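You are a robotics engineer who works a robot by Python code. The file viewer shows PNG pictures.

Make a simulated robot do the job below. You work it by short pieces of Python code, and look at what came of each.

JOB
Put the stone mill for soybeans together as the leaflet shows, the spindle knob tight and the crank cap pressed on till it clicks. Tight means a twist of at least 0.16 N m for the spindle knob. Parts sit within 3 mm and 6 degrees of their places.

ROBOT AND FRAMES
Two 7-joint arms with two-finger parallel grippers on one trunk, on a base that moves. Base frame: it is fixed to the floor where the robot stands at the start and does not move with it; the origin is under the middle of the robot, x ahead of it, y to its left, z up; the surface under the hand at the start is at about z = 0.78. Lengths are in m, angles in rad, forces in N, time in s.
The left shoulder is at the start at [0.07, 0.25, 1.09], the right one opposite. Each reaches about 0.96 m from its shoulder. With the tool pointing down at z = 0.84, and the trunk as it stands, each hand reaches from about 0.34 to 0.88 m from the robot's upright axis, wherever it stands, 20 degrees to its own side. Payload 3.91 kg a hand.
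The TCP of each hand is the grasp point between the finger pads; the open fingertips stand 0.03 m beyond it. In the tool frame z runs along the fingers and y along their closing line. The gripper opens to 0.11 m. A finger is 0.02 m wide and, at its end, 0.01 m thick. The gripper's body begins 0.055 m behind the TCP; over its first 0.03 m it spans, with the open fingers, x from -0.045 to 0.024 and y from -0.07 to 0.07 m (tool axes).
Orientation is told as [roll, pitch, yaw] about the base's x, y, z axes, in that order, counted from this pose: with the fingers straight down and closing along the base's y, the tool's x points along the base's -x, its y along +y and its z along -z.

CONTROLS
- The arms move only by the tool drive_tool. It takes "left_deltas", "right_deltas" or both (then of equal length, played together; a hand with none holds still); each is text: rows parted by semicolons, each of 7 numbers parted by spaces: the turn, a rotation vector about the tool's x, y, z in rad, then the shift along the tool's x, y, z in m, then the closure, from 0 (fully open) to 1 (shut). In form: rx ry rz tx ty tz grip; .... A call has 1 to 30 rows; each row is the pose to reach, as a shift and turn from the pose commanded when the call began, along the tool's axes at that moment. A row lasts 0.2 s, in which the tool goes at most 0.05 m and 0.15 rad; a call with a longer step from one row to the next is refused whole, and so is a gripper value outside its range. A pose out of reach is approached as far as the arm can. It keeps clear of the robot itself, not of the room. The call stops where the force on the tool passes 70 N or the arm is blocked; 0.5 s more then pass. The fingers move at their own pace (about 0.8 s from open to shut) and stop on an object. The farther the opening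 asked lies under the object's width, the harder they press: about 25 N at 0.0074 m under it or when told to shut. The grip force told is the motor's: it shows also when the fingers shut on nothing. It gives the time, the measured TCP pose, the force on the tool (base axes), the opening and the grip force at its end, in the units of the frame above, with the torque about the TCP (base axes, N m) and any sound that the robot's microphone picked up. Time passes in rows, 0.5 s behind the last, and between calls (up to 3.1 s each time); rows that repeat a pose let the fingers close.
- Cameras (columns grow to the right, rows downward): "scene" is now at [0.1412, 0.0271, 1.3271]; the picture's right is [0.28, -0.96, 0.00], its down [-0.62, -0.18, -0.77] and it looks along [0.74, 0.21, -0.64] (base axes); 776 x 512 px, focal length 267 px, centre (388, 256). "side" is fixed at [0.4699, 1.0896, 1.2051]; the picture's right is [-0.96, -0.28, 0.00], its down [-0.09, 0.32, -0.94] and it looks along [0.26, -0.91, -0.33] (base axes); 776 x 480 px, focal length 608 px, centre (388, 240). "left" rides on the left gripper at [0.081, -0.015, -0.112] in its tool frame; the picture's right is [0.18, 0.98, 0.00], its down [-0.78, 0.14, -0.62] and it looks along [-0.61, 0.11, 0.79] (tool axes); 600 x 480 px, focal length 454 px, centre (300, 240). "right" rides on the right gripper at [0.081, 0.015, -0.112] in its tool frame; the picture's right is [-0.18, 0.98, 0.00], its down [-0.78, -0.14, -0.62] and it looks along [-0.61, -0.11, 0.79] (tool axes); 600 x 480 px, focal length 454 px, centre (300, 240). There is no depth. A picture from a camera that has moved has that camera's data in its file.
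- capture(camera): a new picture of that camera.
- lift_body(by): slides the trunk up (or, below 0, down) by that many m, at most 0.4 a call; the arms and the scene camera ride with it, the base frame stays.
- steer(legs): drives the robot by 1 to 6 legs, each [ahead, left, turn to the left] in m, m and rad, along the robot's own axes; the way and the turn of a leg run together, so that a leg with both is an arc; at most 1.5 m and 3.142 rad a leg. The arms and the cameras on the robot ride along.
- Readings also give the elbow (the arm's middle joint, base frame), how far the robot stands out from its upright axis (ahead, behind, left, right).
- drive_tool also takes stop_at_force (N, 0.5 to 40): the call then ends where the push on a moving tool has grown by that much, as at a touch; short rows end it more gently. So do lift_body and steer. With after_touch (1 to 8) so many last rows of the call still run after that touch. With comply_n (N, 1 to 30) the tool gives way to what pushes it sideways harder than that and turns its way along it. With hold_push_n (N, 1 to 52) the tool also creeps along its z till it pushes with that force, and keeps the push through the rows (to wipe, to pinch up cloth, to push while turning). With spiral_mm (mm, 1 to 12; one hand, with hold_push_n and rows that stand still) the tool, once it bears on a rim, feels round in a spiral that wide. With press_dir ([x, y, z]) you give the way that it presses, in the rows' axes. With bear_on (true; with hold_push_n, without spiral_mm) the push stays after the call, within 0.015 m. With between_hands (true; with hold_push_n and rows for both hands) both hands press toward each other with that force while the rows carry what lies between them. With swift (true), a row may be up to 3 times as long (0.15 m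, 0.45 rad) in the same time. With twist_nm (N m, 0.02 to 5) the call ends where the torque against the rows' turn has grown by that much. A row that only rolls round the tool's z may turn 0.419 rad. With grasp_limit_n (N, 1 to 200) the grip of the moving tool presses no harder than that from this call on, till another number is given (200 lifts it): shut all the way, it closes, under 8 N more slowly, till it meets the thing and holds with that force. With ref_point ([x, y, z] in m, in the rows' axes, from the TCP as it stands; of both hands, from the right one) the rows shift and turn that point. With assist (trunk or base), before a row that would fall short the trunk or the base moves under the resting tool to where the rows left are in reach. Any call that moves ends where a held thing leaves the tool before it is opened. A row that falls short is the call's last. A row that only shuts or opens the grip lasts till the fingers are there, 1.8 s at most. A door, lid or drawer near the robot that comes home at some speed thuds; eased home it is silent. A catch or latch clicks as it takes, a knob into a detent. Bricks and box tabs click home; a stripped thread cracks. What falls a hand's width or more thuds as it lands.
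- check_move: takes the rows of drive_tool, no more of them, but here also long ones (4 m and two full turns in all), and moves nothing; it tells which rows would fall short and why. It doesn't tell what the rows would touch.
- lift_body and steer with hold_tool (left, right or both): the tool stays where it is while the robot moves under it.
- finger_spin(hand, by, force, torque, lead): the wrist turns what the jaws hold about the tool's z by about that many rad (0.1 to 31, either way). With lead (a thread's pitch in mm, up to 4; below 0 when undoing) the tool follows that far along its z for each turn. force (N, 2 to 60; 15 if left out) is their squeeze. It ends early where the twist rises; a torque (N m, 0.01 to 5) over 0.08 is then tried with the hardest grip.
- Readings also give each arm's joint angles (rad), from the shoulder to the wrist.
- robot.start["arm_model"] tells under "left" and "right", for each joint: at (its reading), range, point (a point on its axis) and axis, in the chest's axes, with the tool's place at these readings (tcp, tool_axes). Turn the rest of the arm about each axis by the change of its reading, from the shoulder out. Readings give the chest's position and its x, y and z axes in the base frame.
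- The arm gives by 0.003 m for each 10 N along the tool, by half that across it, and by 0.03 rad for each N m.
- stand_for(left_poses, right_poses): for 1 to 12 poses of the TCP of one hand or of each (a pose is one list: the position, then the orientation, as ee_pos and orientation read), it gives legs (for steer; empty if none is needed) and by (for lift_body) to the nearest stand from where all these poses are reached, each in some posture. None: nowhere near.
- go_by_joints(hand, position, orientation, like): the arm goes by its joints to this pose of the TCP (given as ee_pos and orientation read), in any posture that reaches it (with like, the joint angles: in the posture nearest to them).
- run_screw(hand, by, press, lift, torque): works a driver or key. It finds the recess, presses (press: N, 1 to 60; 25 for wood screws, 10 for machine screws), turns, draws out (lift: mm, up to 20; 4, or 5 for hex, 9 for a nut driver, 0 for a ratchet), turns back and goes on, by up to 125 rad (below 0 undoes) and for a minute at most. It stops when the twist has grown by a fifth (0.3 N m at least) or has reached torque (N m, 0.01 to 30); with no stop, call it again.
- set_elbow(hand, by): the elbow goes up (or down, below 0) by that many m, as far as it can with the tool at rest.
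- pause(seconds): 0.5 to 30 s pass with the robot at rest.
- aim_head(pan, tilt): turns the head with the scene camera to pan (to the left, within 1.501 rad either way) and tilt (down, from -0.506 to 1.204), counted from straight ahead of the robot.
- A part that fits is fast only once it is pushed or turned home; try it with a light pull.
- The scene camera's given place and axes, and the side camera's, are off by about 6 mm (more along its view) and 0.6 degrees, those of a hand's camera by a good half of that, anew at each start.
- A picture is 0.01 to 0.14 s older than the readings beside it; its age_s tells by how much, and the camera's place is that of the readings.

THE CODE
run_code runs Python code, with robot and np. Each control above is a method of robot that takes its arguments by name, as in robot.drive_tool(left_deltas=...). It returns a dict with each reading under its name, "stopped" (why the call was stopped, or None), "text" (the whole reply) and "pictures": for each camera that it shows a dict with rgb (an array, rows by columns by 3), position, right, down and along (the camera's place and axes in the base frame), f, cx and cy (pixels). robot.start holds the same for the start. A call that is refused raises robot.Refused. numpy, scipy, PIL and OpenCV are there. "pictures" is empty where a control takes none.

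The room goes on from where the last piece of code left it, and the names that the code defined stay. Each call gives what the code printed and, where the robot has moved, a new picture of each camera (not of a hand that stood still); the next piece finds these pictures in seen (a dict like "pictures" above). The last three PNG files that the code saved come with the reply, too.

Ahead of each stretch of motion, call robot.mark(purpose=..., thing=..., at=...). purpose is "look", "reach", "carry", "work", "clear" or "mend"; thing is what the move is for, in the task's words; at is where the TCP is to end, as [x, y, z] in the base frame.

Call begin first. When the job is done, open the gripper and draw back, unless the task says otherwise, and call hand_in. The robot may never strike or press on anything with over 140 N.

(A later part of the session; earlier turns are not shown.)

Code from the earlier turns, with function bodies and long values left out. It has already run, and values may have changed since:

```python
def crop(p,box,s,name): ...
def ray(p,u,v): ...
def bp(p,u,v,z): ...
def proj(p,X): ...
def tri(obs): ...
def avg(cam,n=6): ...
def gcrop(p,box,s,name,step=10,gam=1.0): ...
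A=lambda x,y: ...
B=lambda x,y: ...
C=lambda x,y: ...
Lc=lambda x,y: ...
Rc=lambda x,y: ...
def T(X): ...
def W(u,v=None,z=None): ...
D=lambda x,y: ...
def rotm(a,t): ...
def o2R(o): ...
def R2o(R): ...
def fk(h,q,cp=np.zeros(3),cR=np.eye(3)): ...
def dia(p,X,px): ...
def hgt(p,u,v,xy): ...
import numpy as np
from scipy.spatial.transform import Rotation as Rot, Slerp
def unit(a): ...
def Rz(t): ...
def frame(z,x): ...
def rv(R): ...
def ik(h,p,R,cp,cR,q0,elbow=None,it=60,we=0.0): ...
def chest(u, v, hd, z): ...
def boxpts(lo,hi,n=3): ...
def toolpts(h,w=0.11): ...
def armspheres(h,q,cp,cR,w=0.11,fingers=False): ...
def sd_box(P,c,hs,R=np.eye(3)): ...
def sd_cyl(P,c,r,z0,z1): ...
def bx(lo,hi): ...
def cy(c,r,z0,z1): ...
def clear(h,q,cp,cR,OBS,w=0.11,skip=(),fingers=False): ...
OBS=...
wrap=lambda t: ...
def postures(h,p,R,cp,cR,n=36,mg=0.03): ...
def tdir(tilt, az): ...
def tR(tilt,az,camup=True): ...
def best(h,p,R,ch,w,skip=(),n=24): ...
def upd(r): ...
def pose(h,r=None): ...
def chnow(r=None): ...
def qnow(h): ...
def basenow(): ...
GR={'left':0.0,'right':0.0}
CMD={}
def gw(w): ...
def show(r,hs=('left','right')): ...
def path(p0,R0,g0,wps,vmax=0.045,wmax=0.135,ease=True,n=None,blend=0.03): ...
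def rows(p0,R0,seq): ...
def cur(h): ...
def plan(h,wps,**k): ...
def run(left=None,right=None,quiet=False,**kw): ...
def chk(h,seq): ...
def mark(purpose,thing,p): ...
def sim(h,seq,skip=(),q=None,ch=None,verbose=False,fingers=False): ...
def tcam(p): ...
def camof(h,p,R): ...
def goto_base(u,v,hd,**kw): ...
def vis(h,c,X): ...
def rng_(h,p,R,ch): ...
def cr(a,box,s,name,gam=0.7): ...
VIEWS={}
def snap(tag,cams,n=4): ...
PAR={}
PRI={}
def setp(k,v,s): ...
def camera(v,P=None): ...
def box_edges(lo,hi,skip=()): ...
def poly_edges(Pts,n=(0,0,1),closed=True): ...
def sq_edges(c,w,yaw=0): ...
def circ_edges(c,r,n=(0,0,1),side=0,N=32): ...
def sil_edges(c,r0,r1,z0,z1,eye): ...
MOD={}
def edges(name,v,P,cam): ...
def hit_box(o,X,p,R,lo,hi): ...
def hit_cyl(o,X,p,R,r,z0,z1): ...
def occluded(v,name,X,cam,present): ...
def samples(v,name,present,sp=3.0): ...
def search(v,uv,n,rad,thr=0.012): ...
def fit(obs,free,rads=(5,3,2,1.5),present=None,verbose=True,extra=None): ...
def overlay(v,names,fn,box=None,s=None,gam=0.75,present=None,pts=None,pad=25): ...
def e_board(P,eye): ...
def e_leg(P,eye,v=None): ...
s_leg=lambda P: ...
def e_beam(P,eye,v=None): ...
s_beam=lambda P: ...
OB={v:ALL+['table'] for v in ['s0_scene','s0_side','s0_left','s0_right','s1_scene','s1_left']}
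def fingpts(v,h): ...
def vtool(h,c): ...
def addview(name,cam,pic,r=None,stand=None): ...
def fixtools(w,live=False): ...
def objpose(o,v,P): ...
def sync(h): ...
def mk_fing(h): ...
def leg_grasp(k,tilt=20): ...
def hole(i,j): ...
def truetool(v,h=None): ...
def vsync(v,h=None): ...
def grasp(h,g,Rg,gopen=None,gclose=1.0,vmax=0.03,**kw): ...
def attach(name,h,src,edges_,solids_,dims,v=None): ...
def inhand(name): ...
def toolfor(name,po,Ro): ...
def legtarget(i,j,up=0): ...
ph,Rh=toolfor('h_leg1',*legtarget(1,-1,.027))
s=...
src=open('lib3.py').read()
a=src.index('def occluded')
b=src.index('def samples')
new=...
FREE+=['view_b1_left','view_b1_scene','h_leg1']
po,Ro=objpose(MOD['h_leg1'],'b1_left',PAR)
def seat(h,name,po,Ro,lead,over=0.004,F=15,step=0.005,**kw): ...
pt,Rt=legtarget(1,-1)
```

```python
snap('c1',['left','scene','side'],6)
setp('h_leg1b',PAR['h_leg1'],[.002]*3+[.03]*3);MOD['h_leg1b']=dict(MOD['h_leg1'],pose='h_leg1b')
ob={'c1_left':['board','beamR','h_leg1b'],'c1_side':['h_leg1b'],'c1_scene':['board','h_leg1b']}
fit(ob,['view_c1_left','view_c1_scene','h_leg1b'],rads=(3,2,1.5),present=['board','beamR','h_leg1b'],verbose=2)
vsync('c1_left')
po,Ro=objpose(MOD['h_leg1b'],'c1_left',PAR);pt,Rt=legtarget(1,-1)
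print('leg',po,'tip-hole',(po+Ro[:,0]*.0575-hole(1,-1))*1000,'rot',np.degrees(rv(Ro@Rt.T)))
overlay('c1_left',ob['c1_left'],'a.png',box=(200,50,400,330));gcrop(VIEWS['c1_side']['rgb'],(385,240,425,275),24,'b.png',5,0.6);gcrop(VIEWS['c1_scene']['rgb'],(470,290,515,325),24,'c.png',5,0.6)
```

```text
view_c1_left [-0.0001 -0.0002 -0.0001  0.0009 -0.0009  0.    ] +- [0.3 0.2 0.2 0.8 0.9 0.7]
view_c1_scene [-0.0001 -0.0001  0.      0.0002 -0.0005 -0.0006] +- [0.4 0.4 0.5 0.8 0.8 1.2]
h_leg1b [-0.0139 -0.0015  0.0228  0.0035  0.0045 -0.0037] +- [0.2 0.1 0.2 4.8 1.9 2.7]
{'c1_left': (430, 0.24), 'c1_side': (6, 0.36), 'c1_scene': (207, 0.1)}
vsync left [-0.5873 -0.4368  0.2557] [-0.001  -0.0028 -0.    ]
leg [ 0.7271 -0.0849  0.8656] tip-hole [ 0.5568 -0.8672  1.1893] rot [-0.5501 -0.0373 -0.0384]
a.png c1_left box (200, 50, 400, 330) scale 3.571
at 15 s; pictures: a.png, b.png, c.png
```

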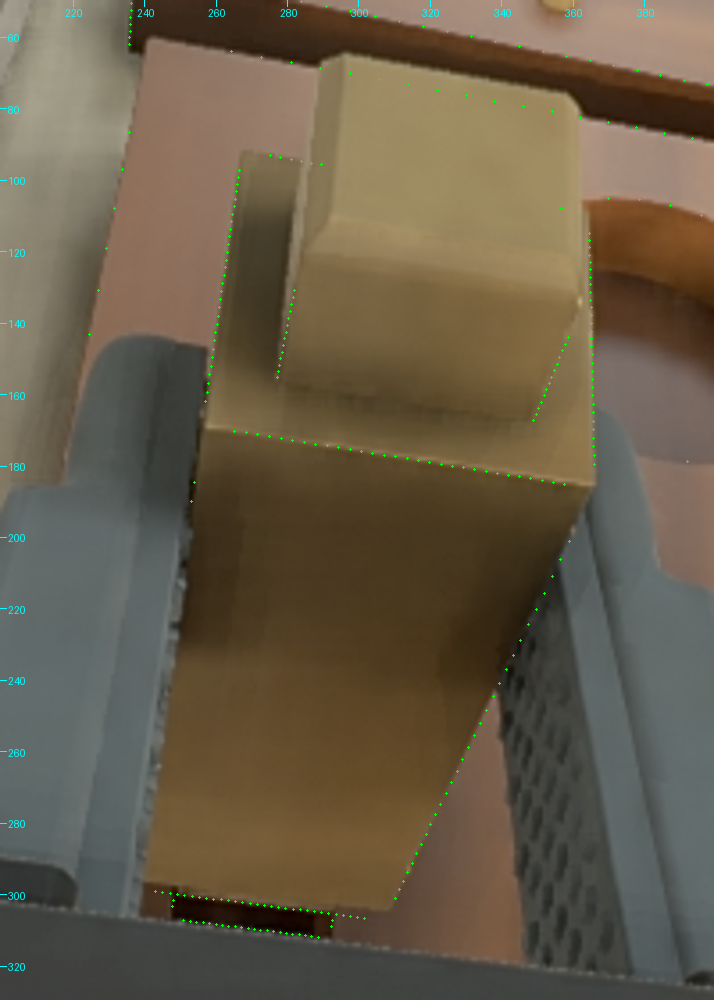

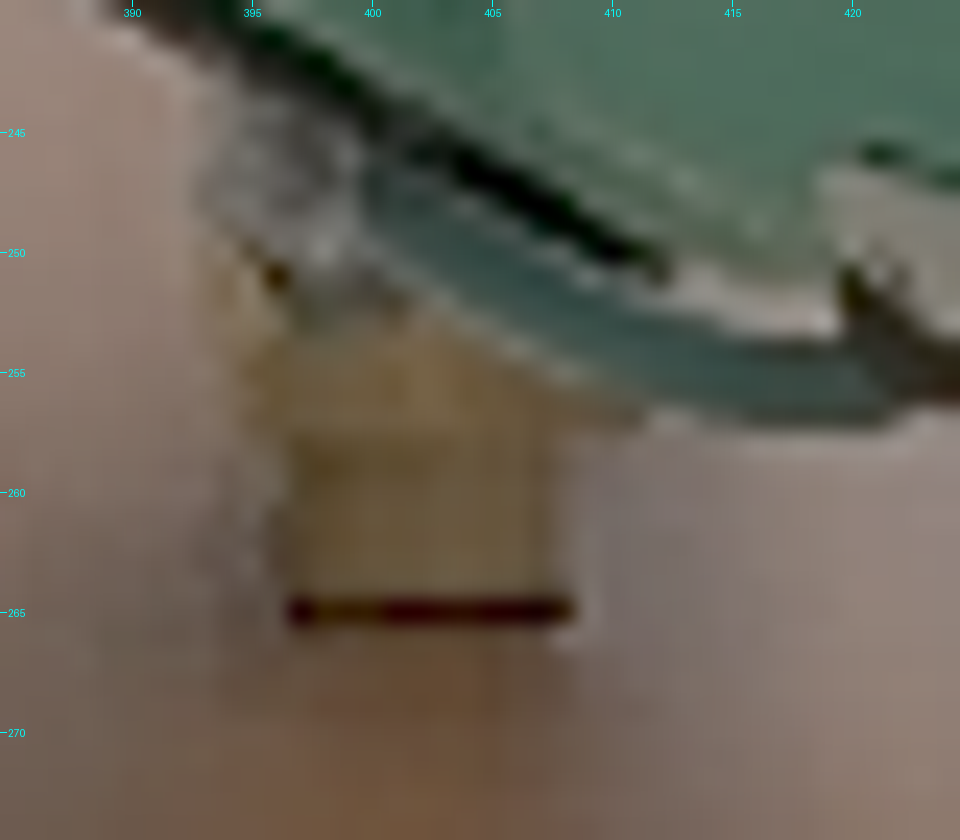

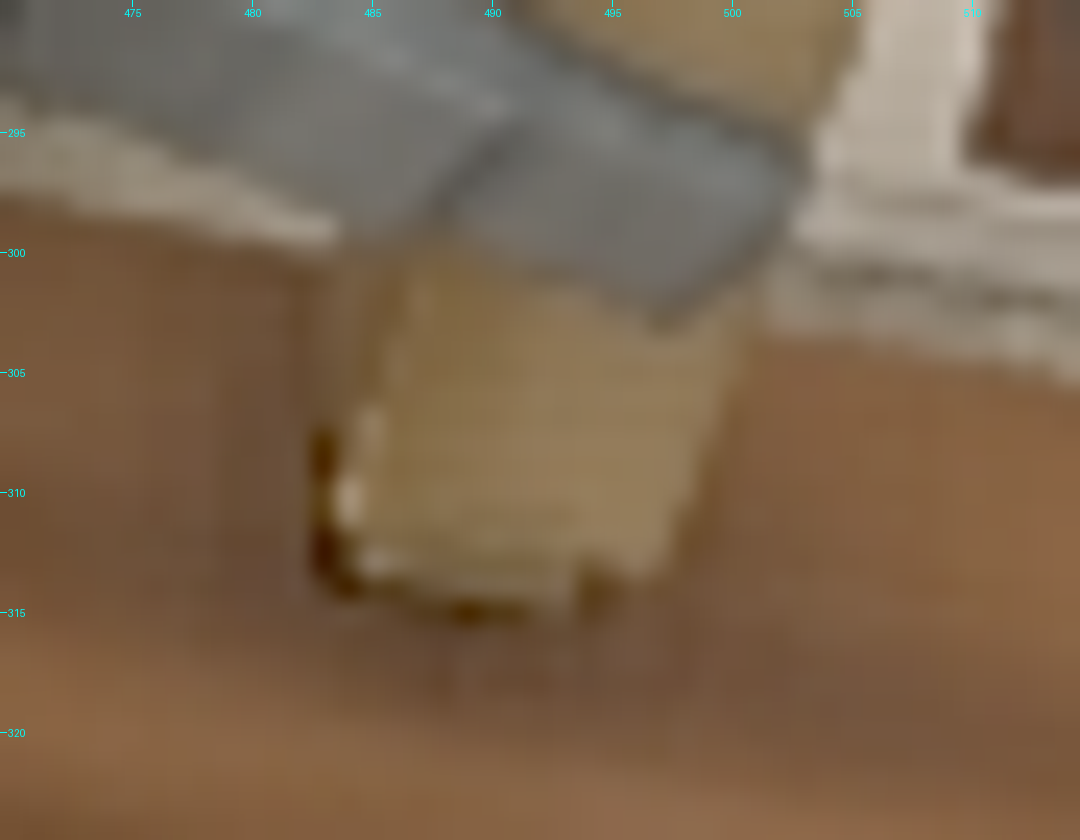

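```python
setp('d_tip',[.0009,.003],[.0005,.001]);PAR['d_leg'][3]=PRI['d_leg'][3]=.016
def e_leg(P,eye,v=None):
    a,l,t,tl=P['d_leg'];c,cl=P['d_tip'];E=box_edges([-l,-a,-a],[l,a,a])
    for s in(-1,1):
        x=sorted([s*l,s*(l+tl-cl)]);E+=box_edges([x[0],-t,-t],[x[1],t,t],skip=[(0,0),(0,1)])
        n=np.array([s,0,0.]);b=t-c
        for k in range(4):
            Q=rotm([1,0,0],k*np.pi/2);m=Q@[0,1,0];A_=np.array([s*(l+tl),b,-b]);B_=np.array([s*(l+tl),b,b])
            E.append((Q@A_,Q@B_,n,unit(m*cl+n*c)))
    return E
for k in MOD:
    if 'leg' in k: MOD[k]['edges']=e_leg;MOD[k]['dims']=['d_leg','d_tip']
PAR['h_leg1b'][4]+=.008
ob={'c1_left':['board','beamR','h_leg1b'],'b1_left':['board','beamR','h_leg1'],'a1_left':['leg1','leg2','leg4'],'s0_side':['leg1','leg2','leg3','leg4'],'s0_left':['leg1','leg2','leg3','leg4']}
for k in('h_leg1','h_leg1b'): PAR[k][2]+=.0005
fit(ob,['view_c1_left','view_b1_left','h_leg1b','h_leg1','d_tip','d_leg'],rads=(3,1.5,1.2),verbose=2)
for v,n in(('b1_left','h_leg1'),('c1_left','h_leg1b')):
    po,Ro=objpose(MOD[n],v,PAR);pt,Rt=legtarget(1,-1)
    print('leg',po,'tip-hole',(po+Ro[:,0]*(.0425+PAR['d_leg'][3])-hole(1,-1))*1000,'rot',np.degrees(rv(Ro@Rt.T)))
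overlay('c1_left',ob['c1_left'],'a.png',box=(200,50,400,330));overlay('c1_left',ob['c1_left'],'b.png',box=(230,280,330,325),s=12)
```

```text
view_c1_left [-0.0001 -0.0002 -0.0001  0.001  -0.0009 -0.    ] +- [0.3 0.2 0.2 0.8 0.9 0.7]
view_b1_left [-0.0004  0.0001 -0.      0.0003 -0.001   0.    ] +- [0.3 0.3 0.2 0.8 0.9 0.7]
h_leg1b [-0.0137 -0.0016  0.0225  0.0005  0.0047 -0.0059] +- [0.2 0.1 0.2 4.5 1.9 2.3]
h_leg1 [-0.014  -0.0017  0.0222  0.0017 -0.0024 -0.0091] +- [0.2 0.1 0.2 4.4 2.  2.1]
d_tip [0.0014 0.003 ] +- [0.1 1. ]
d_leg [0.0149 0.0424 0.0099 0.0161] +- [0.  0.  0.  0.1]
{'c1_left': (475, 0.22), 'b1_left': (453, 0.22), 'a1_left': (515, 0.18), 's0_side': (415, 0.19), 's0_left': (330, 0.15)}
leg [ 0.7274 -0.0835  0.8765] tip-hole [ 1.8094  1.067  10.9226] rot [-0.0143 -0.9687 -0.0117]
leg [ 0.7272 -0.0847  0.8658] tip-hole [ 0.7692 -0.7013  0.2873] rot [-0.5554 -0.1635  0.1388]
a.png c1_left box (200, 50, 400, 330) scale 3.571
b.png c1_left box (230, 280, 330, 325) scale 12.000
at 15 s; pictures: a.png, b.png
```

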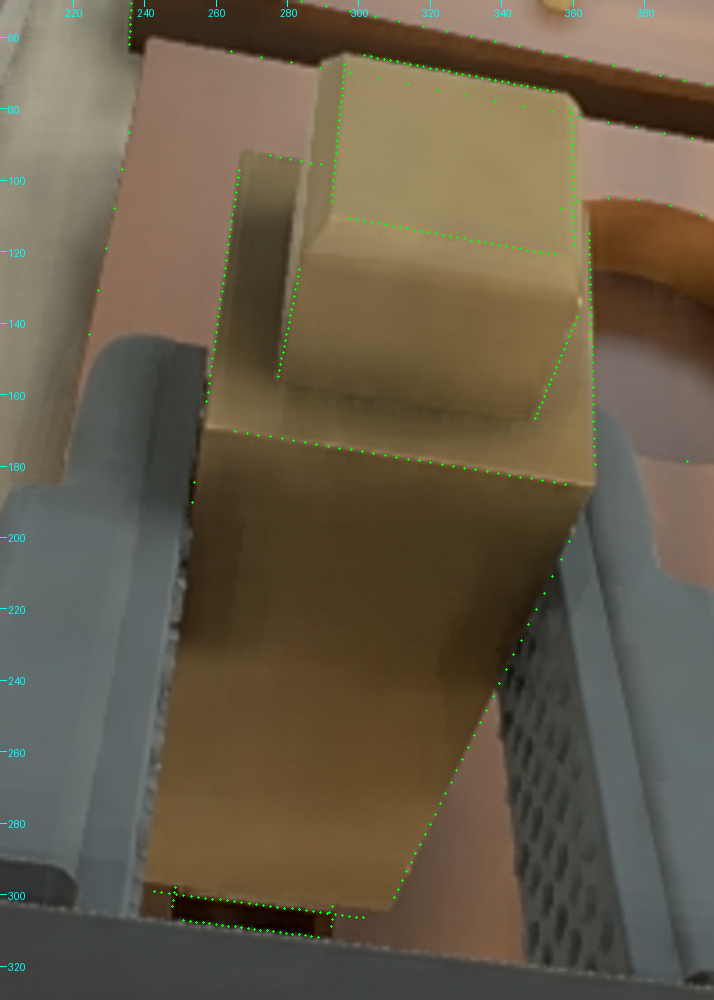

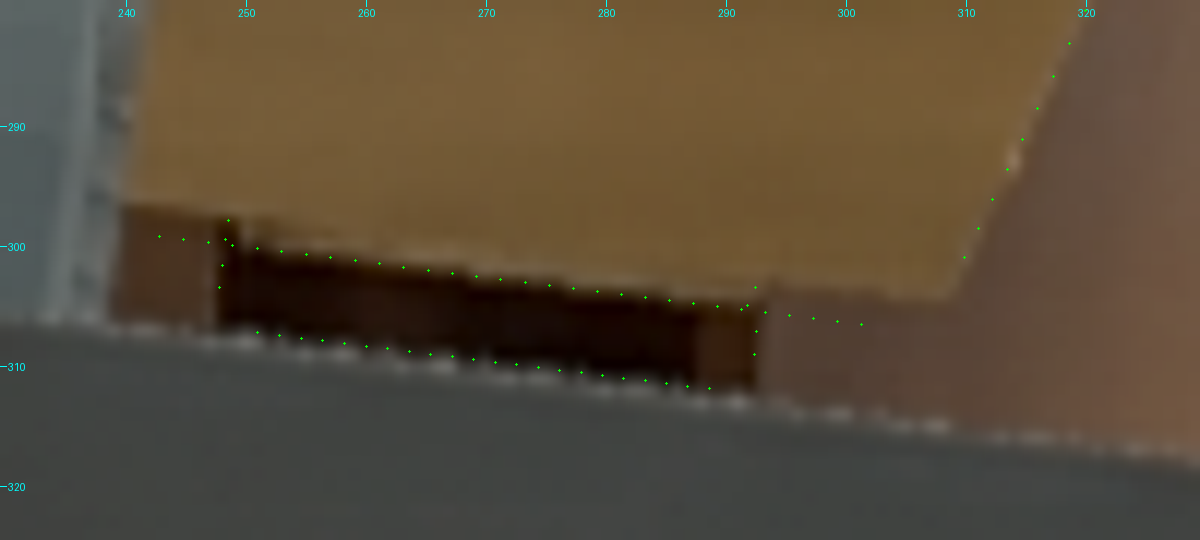

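```python
def e_leg(P,eye,v=None):
    a,l,t,tl=P['d_leg'];c,cl=P['d_tip'];E=box_edges([-l,-a,-a],[l,a,a],skip=[(0,1)] if v else ())
    for s in(-1,1):
        x=sorted([s*l,s*(l+tl-cl)]);E+=box_edges([x[0],-t,-t],[x[1],t,t],skip=[(0,0),(0,1)])
        n=np.array([s,0,0.]);b=t-c
        for k in range(4):
            Q=rotm([1,0,0],k*np.pi/2);m=Q@[0,1,0];A_=np.array([s*(l+tl),b,-b]);B_=np.array([s*(l+tl),b,b])
            E.append((Q@A_,Q@B_,n,n))
            if v and s==1:
                E.append((Q@[l+tl-cl,t,-b],Q@[l+tl-cl,t,b],m,m))
                E.append((Q@[l,a,-a],Q@[l,a,-.011],m,n));E.append((Q@[l,a,.011],Q@[l,a,a],m,n))
    return E
for k in MOD:
    if 'leg' in k: MOD[k]['edges']=e_leg
for k in('h_leg1','h_leg1b'): PAR[k][4]+=.012;PAR[k][2]+=.0005
ob={'c1_left':['board','beamR','h_leg1b'],'b1_left':['board','beamR','h_leg1']}
fit(ob,['view_c1_left','view_b1_left','h_leg1b','h_leg1'],rads=(2,1.5,1.2),verbose=2)
def legrep(v,n,i,j):
    po,Ro=objpose(MOD[n],v,PAR);pt,Rt=legtarget(i,j)
    print('leg',po,'tip-hole',(po+Ro[:,0]*(.0425+PAR['d_leg'][3])-hole(i,j))*1000,'rot',np.degrees(rv(Ro@Rt.T)))
legrep('b1_left','h_leg1',1,-1);legrep('c1_left','h_leg1b',1,-1)
overlay('c1_left',ob['c1_left'],'b.png',box=(230,280,330,325),s=12)
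vsync('c1_left')
```

```text
view_c1_left [-0.0001 -0.0002 -0.0001  0.001  -0.0009 -0.    ] +- [0.3 0.2 0.2 0.8 0.9 0.7]
view_b1_left [-0.0004  0.0001 -0.      0.0003 -0.001   0.0001] +- [0.3 0.3 0.2 0.8 0.9 0.7]
h_leg1b [-0.0136 -0.0014  0.023  -0.0003  0.0113 -0.0022] +- [0.1 0.1 0.2 4.4 1.7 2.1]
h_leg1 [-0.0146 -0.0014  0.0235  0.0014  0.0029 -0.0042] +- [0.1 0.1 0.2 4.5 1.7 2. ]
{'c1_left': (460, 0.21), 'b1_left': (439, 0.19)}
leg [ 0.7271 -0.0845  0.8755] tip-hole [ 1.2269 -0.2499  9.9479] rot [-0.3312 -0.703   0.0059]
leg [ 0.727  -0.0852  0.8657] tip-hole [ 0.4119 -1.5405  0.2019] rot [-0.9444  0.0307  0.1813]
b.png c1_left box (230, 280, 330, 325) scale 12.000
vsync left [-0.0046  0.0044 -0.004 ] [-0.  0.  0.]
at 15 s; pictures: b.png
```

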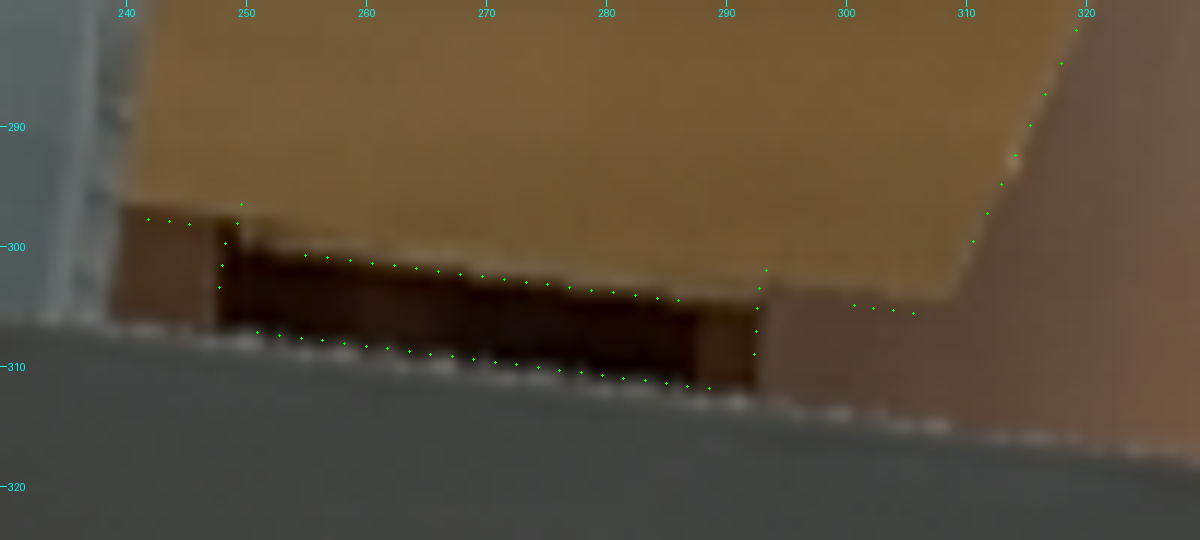

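```python
PAR['d_tip']=np.array([.0015,.0016])
fit(ob,['view_c1_left','view_b1_left','h_leg1b','h_leg1'],rads=(1.5,1.2),verbose=0)
legrep('b1_left','h_leg1',1,-1);legrep('c1_left','h_leg1b',1,-1);print(PAR['h_leg1'],PAR['h_leg1b'])
pt,Rt=legtarget(1,-1);mark('work','first leg',toolfor('h_leg1b',pt,Rt)[0])
r=seat('left','h_leg1b',pt,Rt,.017,over=.006,step=.004)
```

```text
leg [ 0.727  -0.0847  0.8756] tip-hole [ 1.0556 -0.7753 10.0564] rot [-0.6431 -0.5925  0.0605]
leg [ 0.727  -0.0854  0.8658] tip-hole [ 0.2138 -2.1132  0.3057] rot [-1.2709  0.167   0.1799]
[-0.0144 -0.0013  0.0236  0.0004  0.0083 -0.0021] [-0.0135 -0.0013  0.0232 -0.0003  0.0169  0.0004]
t 17.8 stopped: stopped in row 7 (left hand): the force on the tool changed by as much as was asked; the commanded pose now lies on the row's line, as far along as the tool got
  left p [ 0.7271 -0.0674  0.8722] z [ 0.038 -0.933 -0.358] x [ 0.017 -0.357  0.934] F [-0.4  0.   2.8] Tq [-0.13 -0.1  -0.02] w 0.0293 ff 25.0 q [ 1.25  0.53 -1.51  1.62  2.23 -0.5   2.1 ]
  | left joints allow a turn about the tool's z of: [5.236, -1.222]
  | stopped in row 7 (left hand): the force on the tool changed by as much as was asked; the commanded pose now lies on the row's line, as far along as the tool got
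  off seat mm [1.9165 1.6329 0.7214] deg [ 0.026   0.3708 -0.2237]
at 18 s; pictures: scene, left, side
```

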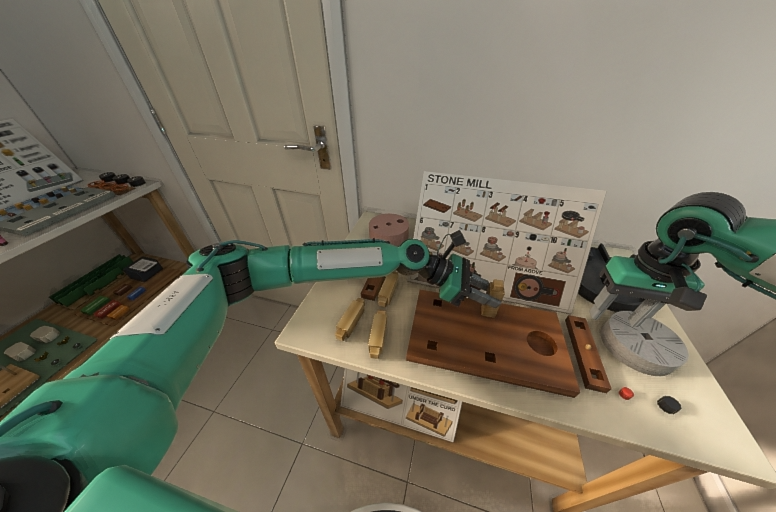

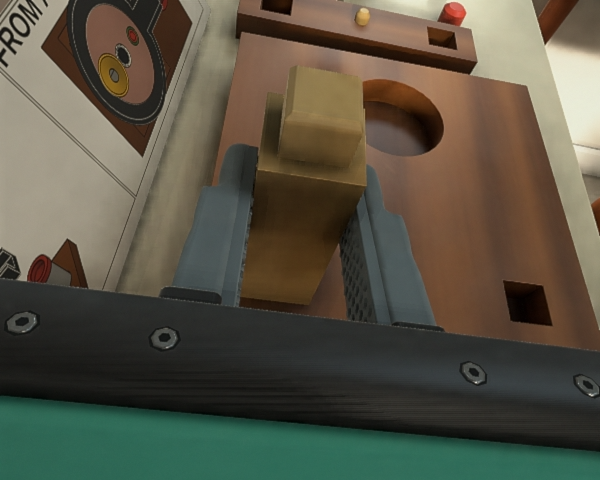

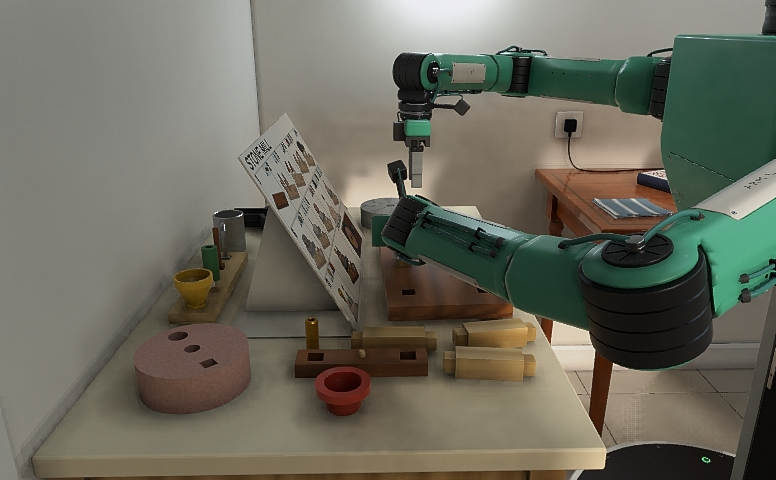

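```python
snap('d1',['left','scene','side'],4)
def cloneh(new,old): setp(new,PAR[old],[.002]*3+[.03]*3);MOD[new]=dict(MOD[old],pose=new)
cloneh('h_leg1c','h_leg1b')
fit({'d1_left':['board','beamR','h_leg1c'],'d1_scene':['board','h_leg1c']},['view_d1_left','view_d1_scene','h_leg1c'],rads=(3,2,1.2),verbose=2)
legrep('d1_left','h_leg1c',1,-1);vsync('d1_left')
overlay('d1_left',['board','beamR','h_leg1c'],'a.png',box=(150,0,600,340))
def standing(name,i,j):
    pt,Rt=legtarget(i,j);setp(name,np.r_[pt,PAR['board'][3],0,0],[.001]*3+[.02]*3);MOD[name]=dict(pose=name,R0=frame([0,1,0],[0,0,-1]),dims=['d_leg'],edges=e_leg,solids=s_leg)
    OBS[name]=bx(pt-[.016,.016,.043],pt+[.016,.016,.059])
standing('sFR',1,-1)
def nextleg(k,w):
    p,R=cur('left');g,Rg=leg_grasp(k);pre=g-Rg[:,2]*0.06
    s=[(p,R,gw(.05))]+path(p,R,gw(.05),[(p+[0,.045,.025],R),((p+pre)/2+[0,0.02,.06],Rot.from_rotvec(rv(Rg@R.T)*.45).as_matrix()@R),(pre,Rg,gw(w))])
    return s,pre
s,pre=nextleg(2,.05);sim('left',s,fingers=True);chk('left',s)
```

```text
view_d1_left [ 0.0006 -0.0008  0.0008  0.0006  0.0003  0.0002] +- [0.3 0.3 0.2 0.8 0.9 0.7]
view_d1_scene [-0.0001 -0.0001  0.      0.0003 -0.0003 -0.0005] +- [0.4 0.4 0.5 0.8 0.8 1.2]
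h_leg1c [-0.0137 -0.0012  0.0235  0.0014  0.0168  0.0012] +- [0.1 0.1 0.2 4.3 2.8 2.2]
{'d1_left': (417, 0.15), 'd1_scene': (198, 0.12)}
leg [ 0.7268 -0.0848  0.8497] tip-hole [ -0.1079  -0.1964 -15.8722] rot [-0.0217  0.3104 -0.3689]
vsync left [-1.4459 -1.5298 -0.1222] [-0.0009 -0.0018 -0.0009]
a.png d1_left box (150, 0, 600, 340) scale 2.889
sim left rows 21 worst (0.0083, 'sFR', 'fing', 0) ikerr 0.0001 q [ 1.65  1.07 -1.8   2.36  1.15 -1.31  1.27]
check left : every row is in reach
at 18 s; pictures: scene, side, a.png
```

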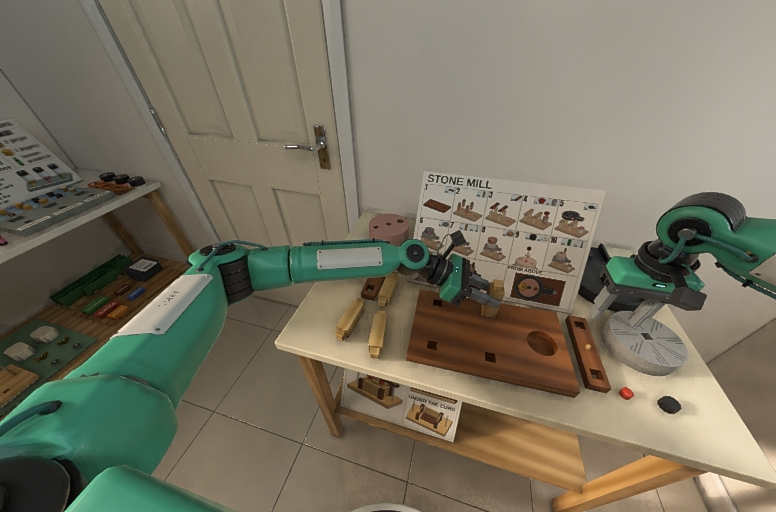

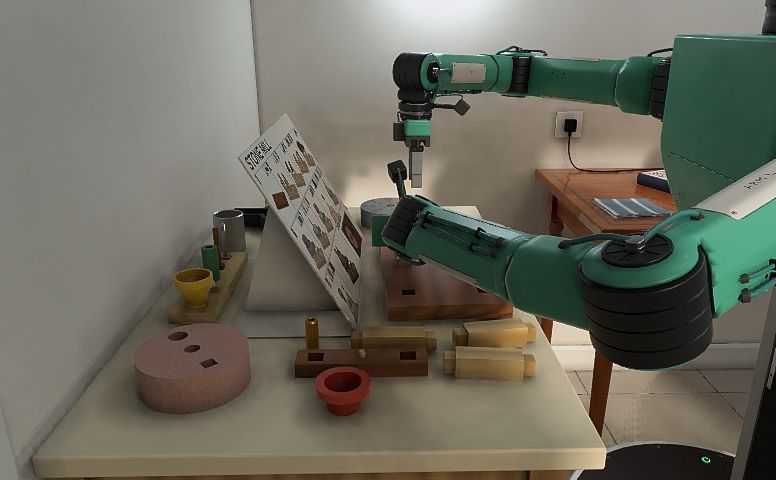

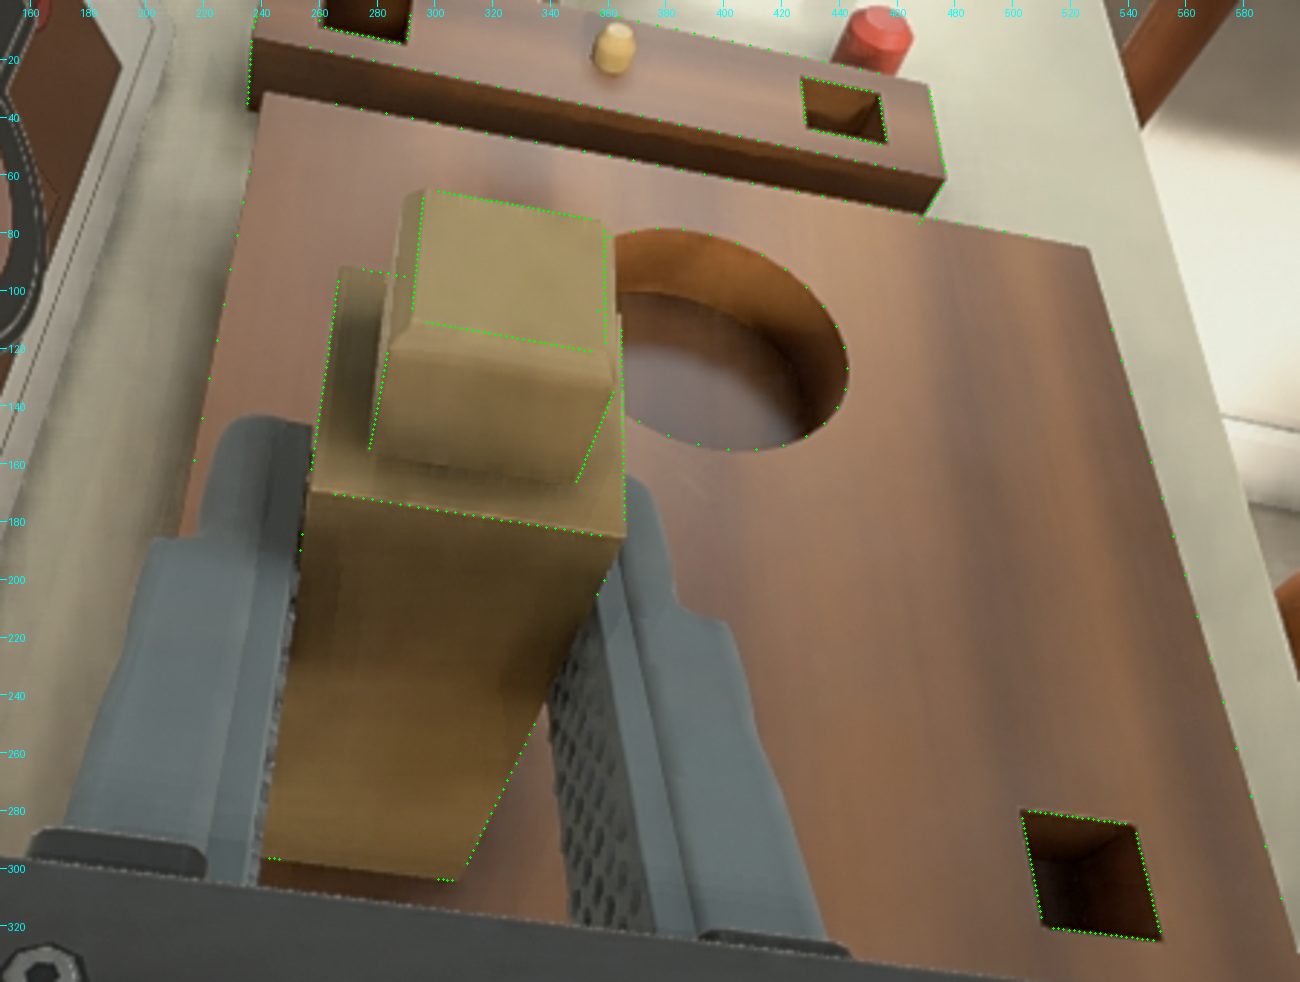

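```python
_av2=addview
def addview(name,cam,pic,r=None,stand=None):
    w=_av2(name,cam,pic,r,stand)
    if cam!='side': setp('view_'+name,np.zeros(6),np.r_[[.0009]*3,[.002]*3])
    return w
mark('reach','second leg',pre)
r=run(left=s)
snap('a2',['left','side'],4)
fit({'a2_left':['board','leg2','leg3','leg4','beamL']},['view_a2_left'],rads=(5,3,1.5),verbose=2);vsync('a2_left')
overlay('a2_left',['board','leg2','leg3','leg4','beamL'],'a.png',box=(0,0,600,340))
```

```text
t 22.6 stopped: None
  left p [0.5831 0.2352 0.8717] z [ 0.341 -0.027 -0.94 ] x [-0.935  0.091 -0.342] F [-0.2 -0.4  0.2] Tq [ 0.01 -0.    0.03] w 0.0504 ff 0.1 q [ 1.68  1.07 -1.81  2.38  1.16 -1.33  1.28]
  | left joints allow a turn about the tool's z of: [4.363, -1.745]
view_a2_left [ 0.0004 -0.0004  0.0009 -0.0004  0.0005  0.0002] +- [0.2 0.2 0.1 0.8 0.7 0.8]
{'a2_left': (566, 0.25)}
vsync left [-2.2269 -0.5222  1.6936] [ 0.0042  0.0005 -0.    ]
a.png a2_left box (0, 0, 600, 340) scale 2.167
at 23 s; pictures: scene, left, side, a.png
```

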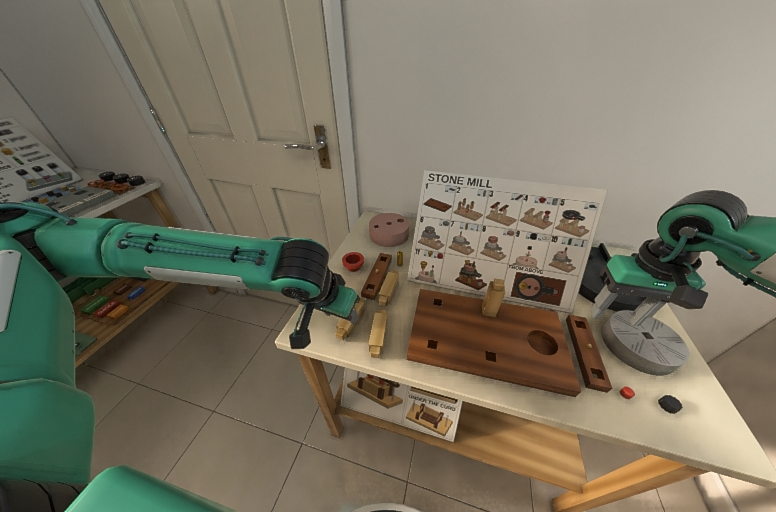

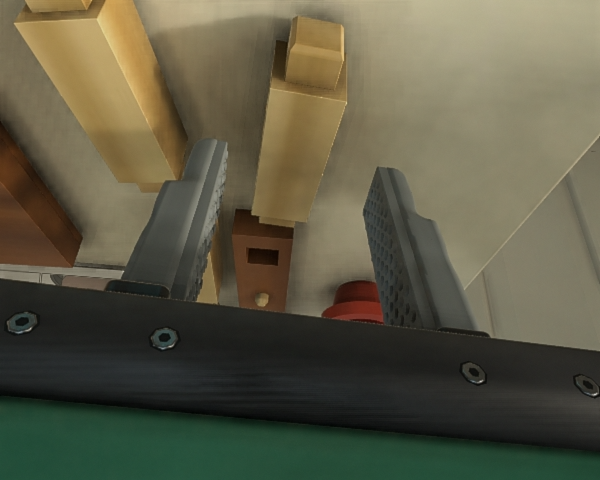

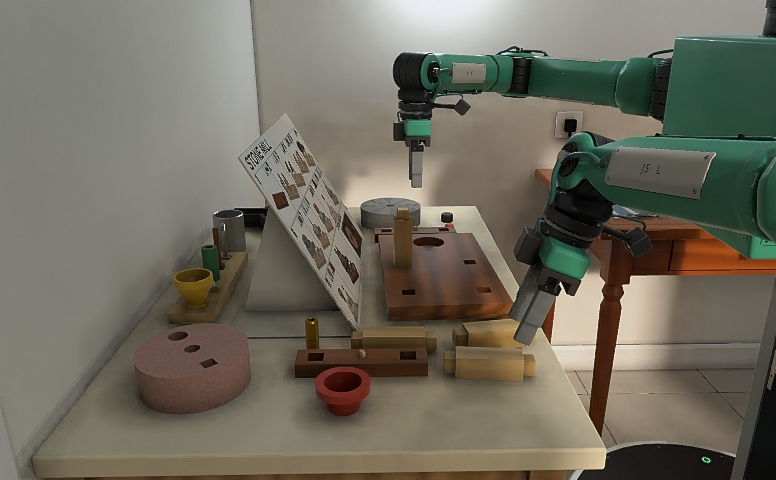

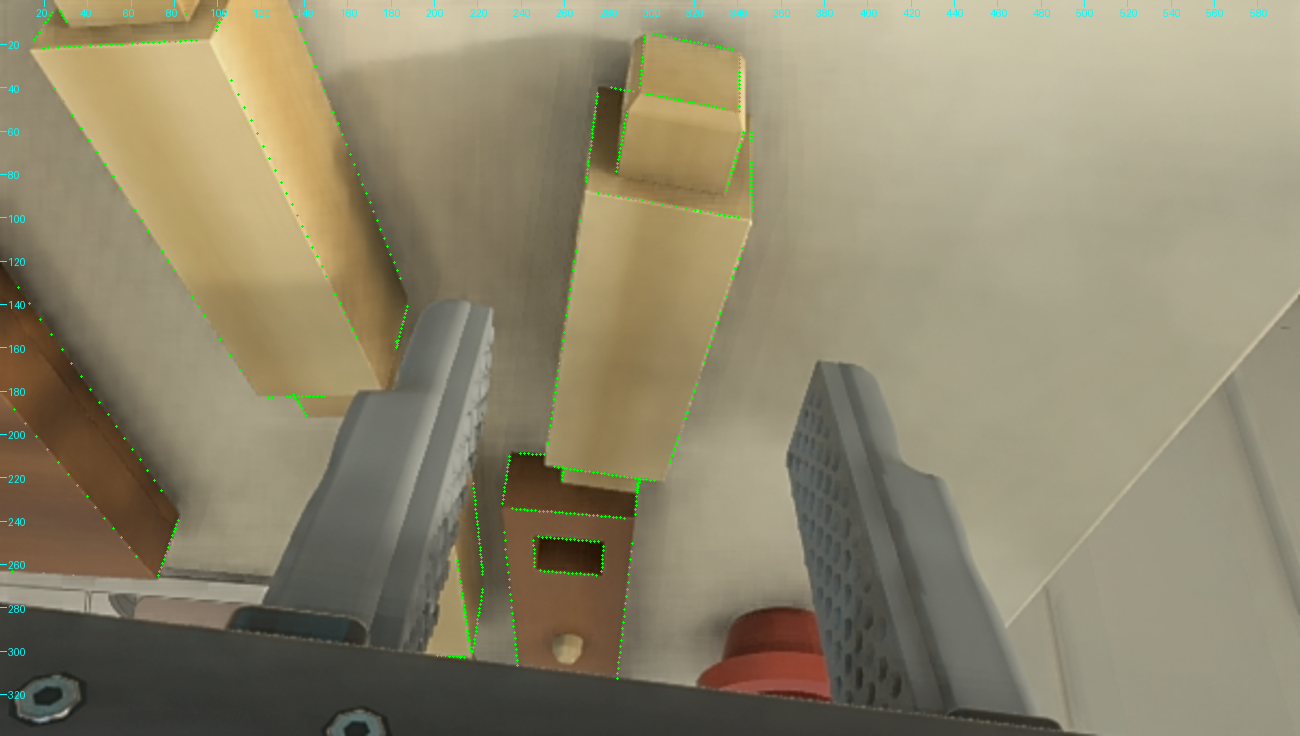

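```python
def pickcarry(k,i,j,thing,gopen=.046,g_off=None):
    g,Rg=leg_grasp(k);mark('reach',thing,g)
    r=grasp('left',g,Rg,gw(gopen),quiet=True);print('grip',r['left_grip_width'],r['left_finger_force'],r['stopped'],T(np.array(r['left_force'])))
    assert r['stopped'] is None and .027<r['left_grip_width']<.031
    n='h_leg%d'%k;attach(n,'left','leg%d'%k,e_leg,s_leg,['d_leg','d_tip']);PAR[n][4]=.006
    ph,Rh=toolfor(n,*legtarget(i,j,.023))
    mid=g*.3+ph*.7;mid[2]=.945
    s=plan('left',[(g+[0,0,.055],Rg),(mid,Rot.from_rotvec(rv(Rh@Rg.T)*.75).as_matrix()@Rg),(ph+[0,0,.025],Rh),(ph,Rh)])
    sim('left',s);mark('carry',thing,ph);r=run(left=s)
    t='b%d'%k;snap(t,['left','scene','side'])
    fit({t+'_left':['board','beamR',n]+STD},['view_'+t+'_left',n],rads=(6,3,1.5,1.2),verbose=2);vsync(t+'_left');legrep(t+'_left',n,i,j)
    overlay(t+'_left',['board','beamR',n]+STD,'a.png',box=(0,0,600,350))
STD=['sFR']
pickcarry(2,-1,-1,'second leg')
```

```text
grip 0.0296 24.9 None [-0.0202 -0.4118  0.    ]
sim left rows 20 worst (0.0641, 'board', 'body', 19) ikerr 0.0001 q [ 1.35  0.63 -1.67  2.01  1.77 -0.25  2.65]
t 28.9 stopped: None
  left p [ 0.6078 -0.0708  0.8941] z [ 0.052 -0.935 -0.35 ] x [ 0.016 -0.35   0.937] F [ 1.2 -0.8 -1. ] Tq [-0.03 -0.    0.  ] w 0.0296 ff 24.8 q [ 1.36  0.63 -1.69  2.01  1.72 -0.23  2.7 ]
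  | left joints allow a turn about the tool's z of: [5.585, -1.222]
view_b2_left [ 0.0002  0.0005  0.0002  0.0008 -0.0004 -0.0007] +- [0.3 0.3 0.3 1.  1.  0.9]
h_leg2 [-0.0137 -0.0013  0.024  -0.003  -0.0012 -0.0029] +- [0.1 0.1 0.2 4.  1.6 1.6]
{'b2_left': (457, 0.18)}
vsync left [ 2.0365  0.1929 -1.2349] [ 0.     -0.0004  0.0063]
leg [ 0.6091 -0.0897  0.8715] tip-hole [2.5537 0.9114 5.9698] rot [ 0.4225 -0.1683  0.536 ]
a.png b2_left box (0, 0, 600, 350) scale 2.167
at 29 s; pictures: scene, left, side, a.png
```

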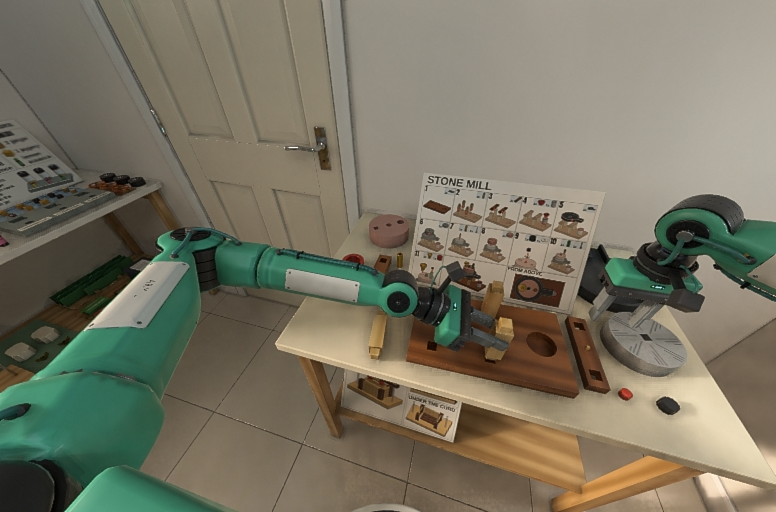

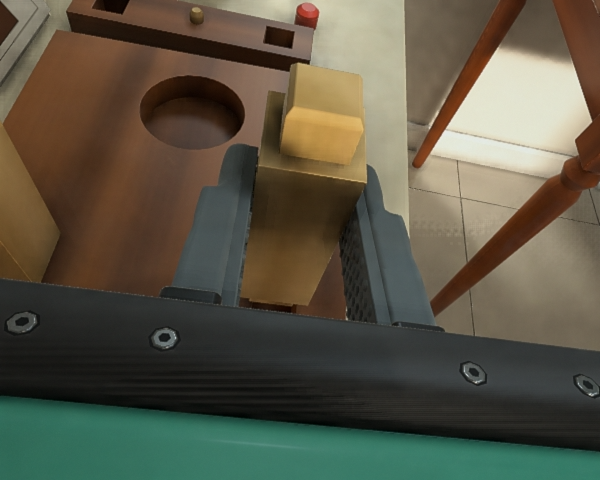

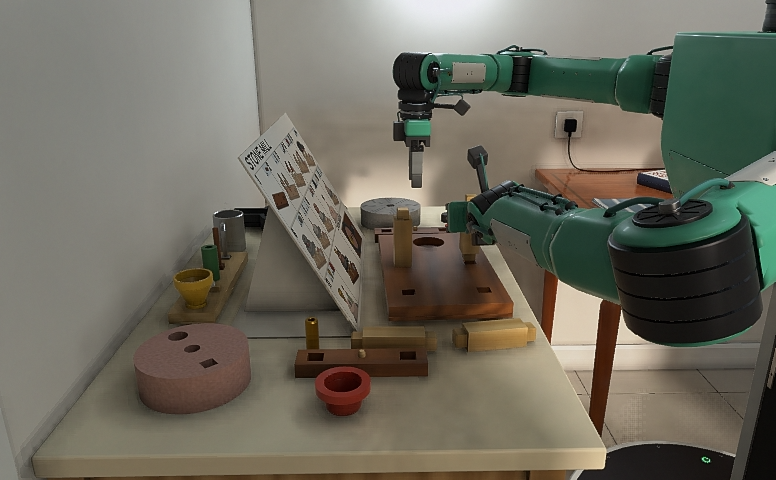

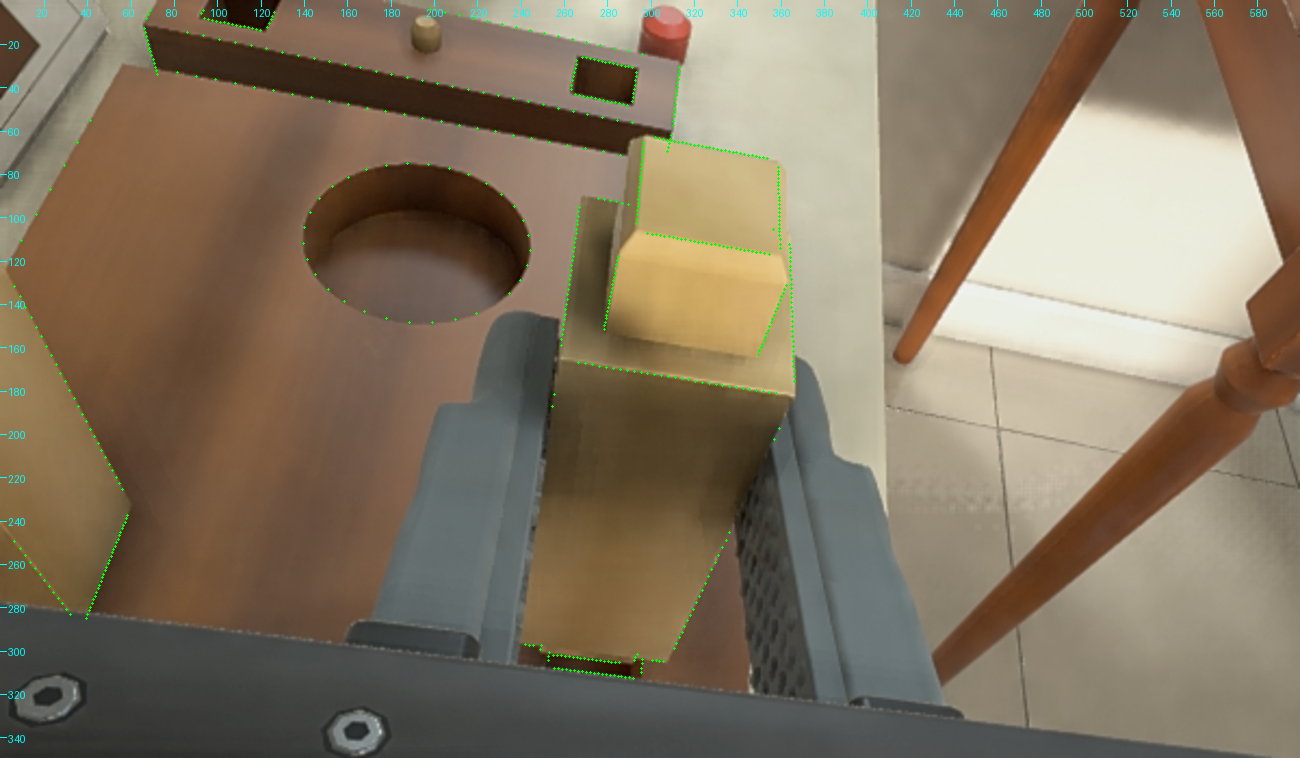

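```python
def seatleg(k,i,j,thing):
    n='h_leg%d'%k;pt,Rt=legtarget(i,j);mark('work',thing,toolfor(n,pt,Rt)[0])
    r=seat('left',n,pt,Rt,.019,over=.006,step=.004)
    t='d%d'%k;snap(t,['left'],4);cloneh(n+'c',n)
    fit({t+'_left':['board','beamR',n+'c']+STD},['view_'+t+'_left',n+'c'],rads=(5,3,1.5,1.2),verbose=2);vsync(t+'_left');legrep(t+'_left',n+'c',i,j)
seatleg(2,-1,-1,'second leg')
```

```text
t 30.9 stopped: None
  left p [ 0.6065 -0.0702  0.8716] z [ 0.041 -0.942 -0.333] x [ 0.016 -0.333  0.943] F [ 0.7  0.1 13.9] Tq [-0.1   0.08  0.03] w 0.0296 ff 25.4 q [ 1.28  0.63 -1.66  1.99  1.8  -0.24  2.56]
  | left joints allow a turn about the tool's z of: [5.585, -1.396]
  off seat mm [0.6995 0.8101 0.8669] deg [-0.4573  0.1163  0.0822]
view_d2_left [-0.0001  0.0003 -0.0001 -0.     -0.      0.0001] +- [0.4 0.3 0.3 1.2 1.3 1.2]
h_leg2c [-0.0137 -0.0013  0.0238  0.0003 -0.0033  0.0007] +- [0.1 0.1 0.2 4.3 2.6 1.9]
{'d2_left': (367, 0.19)}
vsync left [-0.7989  0.1656 -0.084 ] [-0.0002 -0.002  -0.0007]
leg [ 0.6066 -0.0892  0.8504] tip-hole [ -0.3597   0.5902 -15.1178] rot [-0.3579  0.2151 -0.15  ]
at 31 s; pictures: scene, left, side
```

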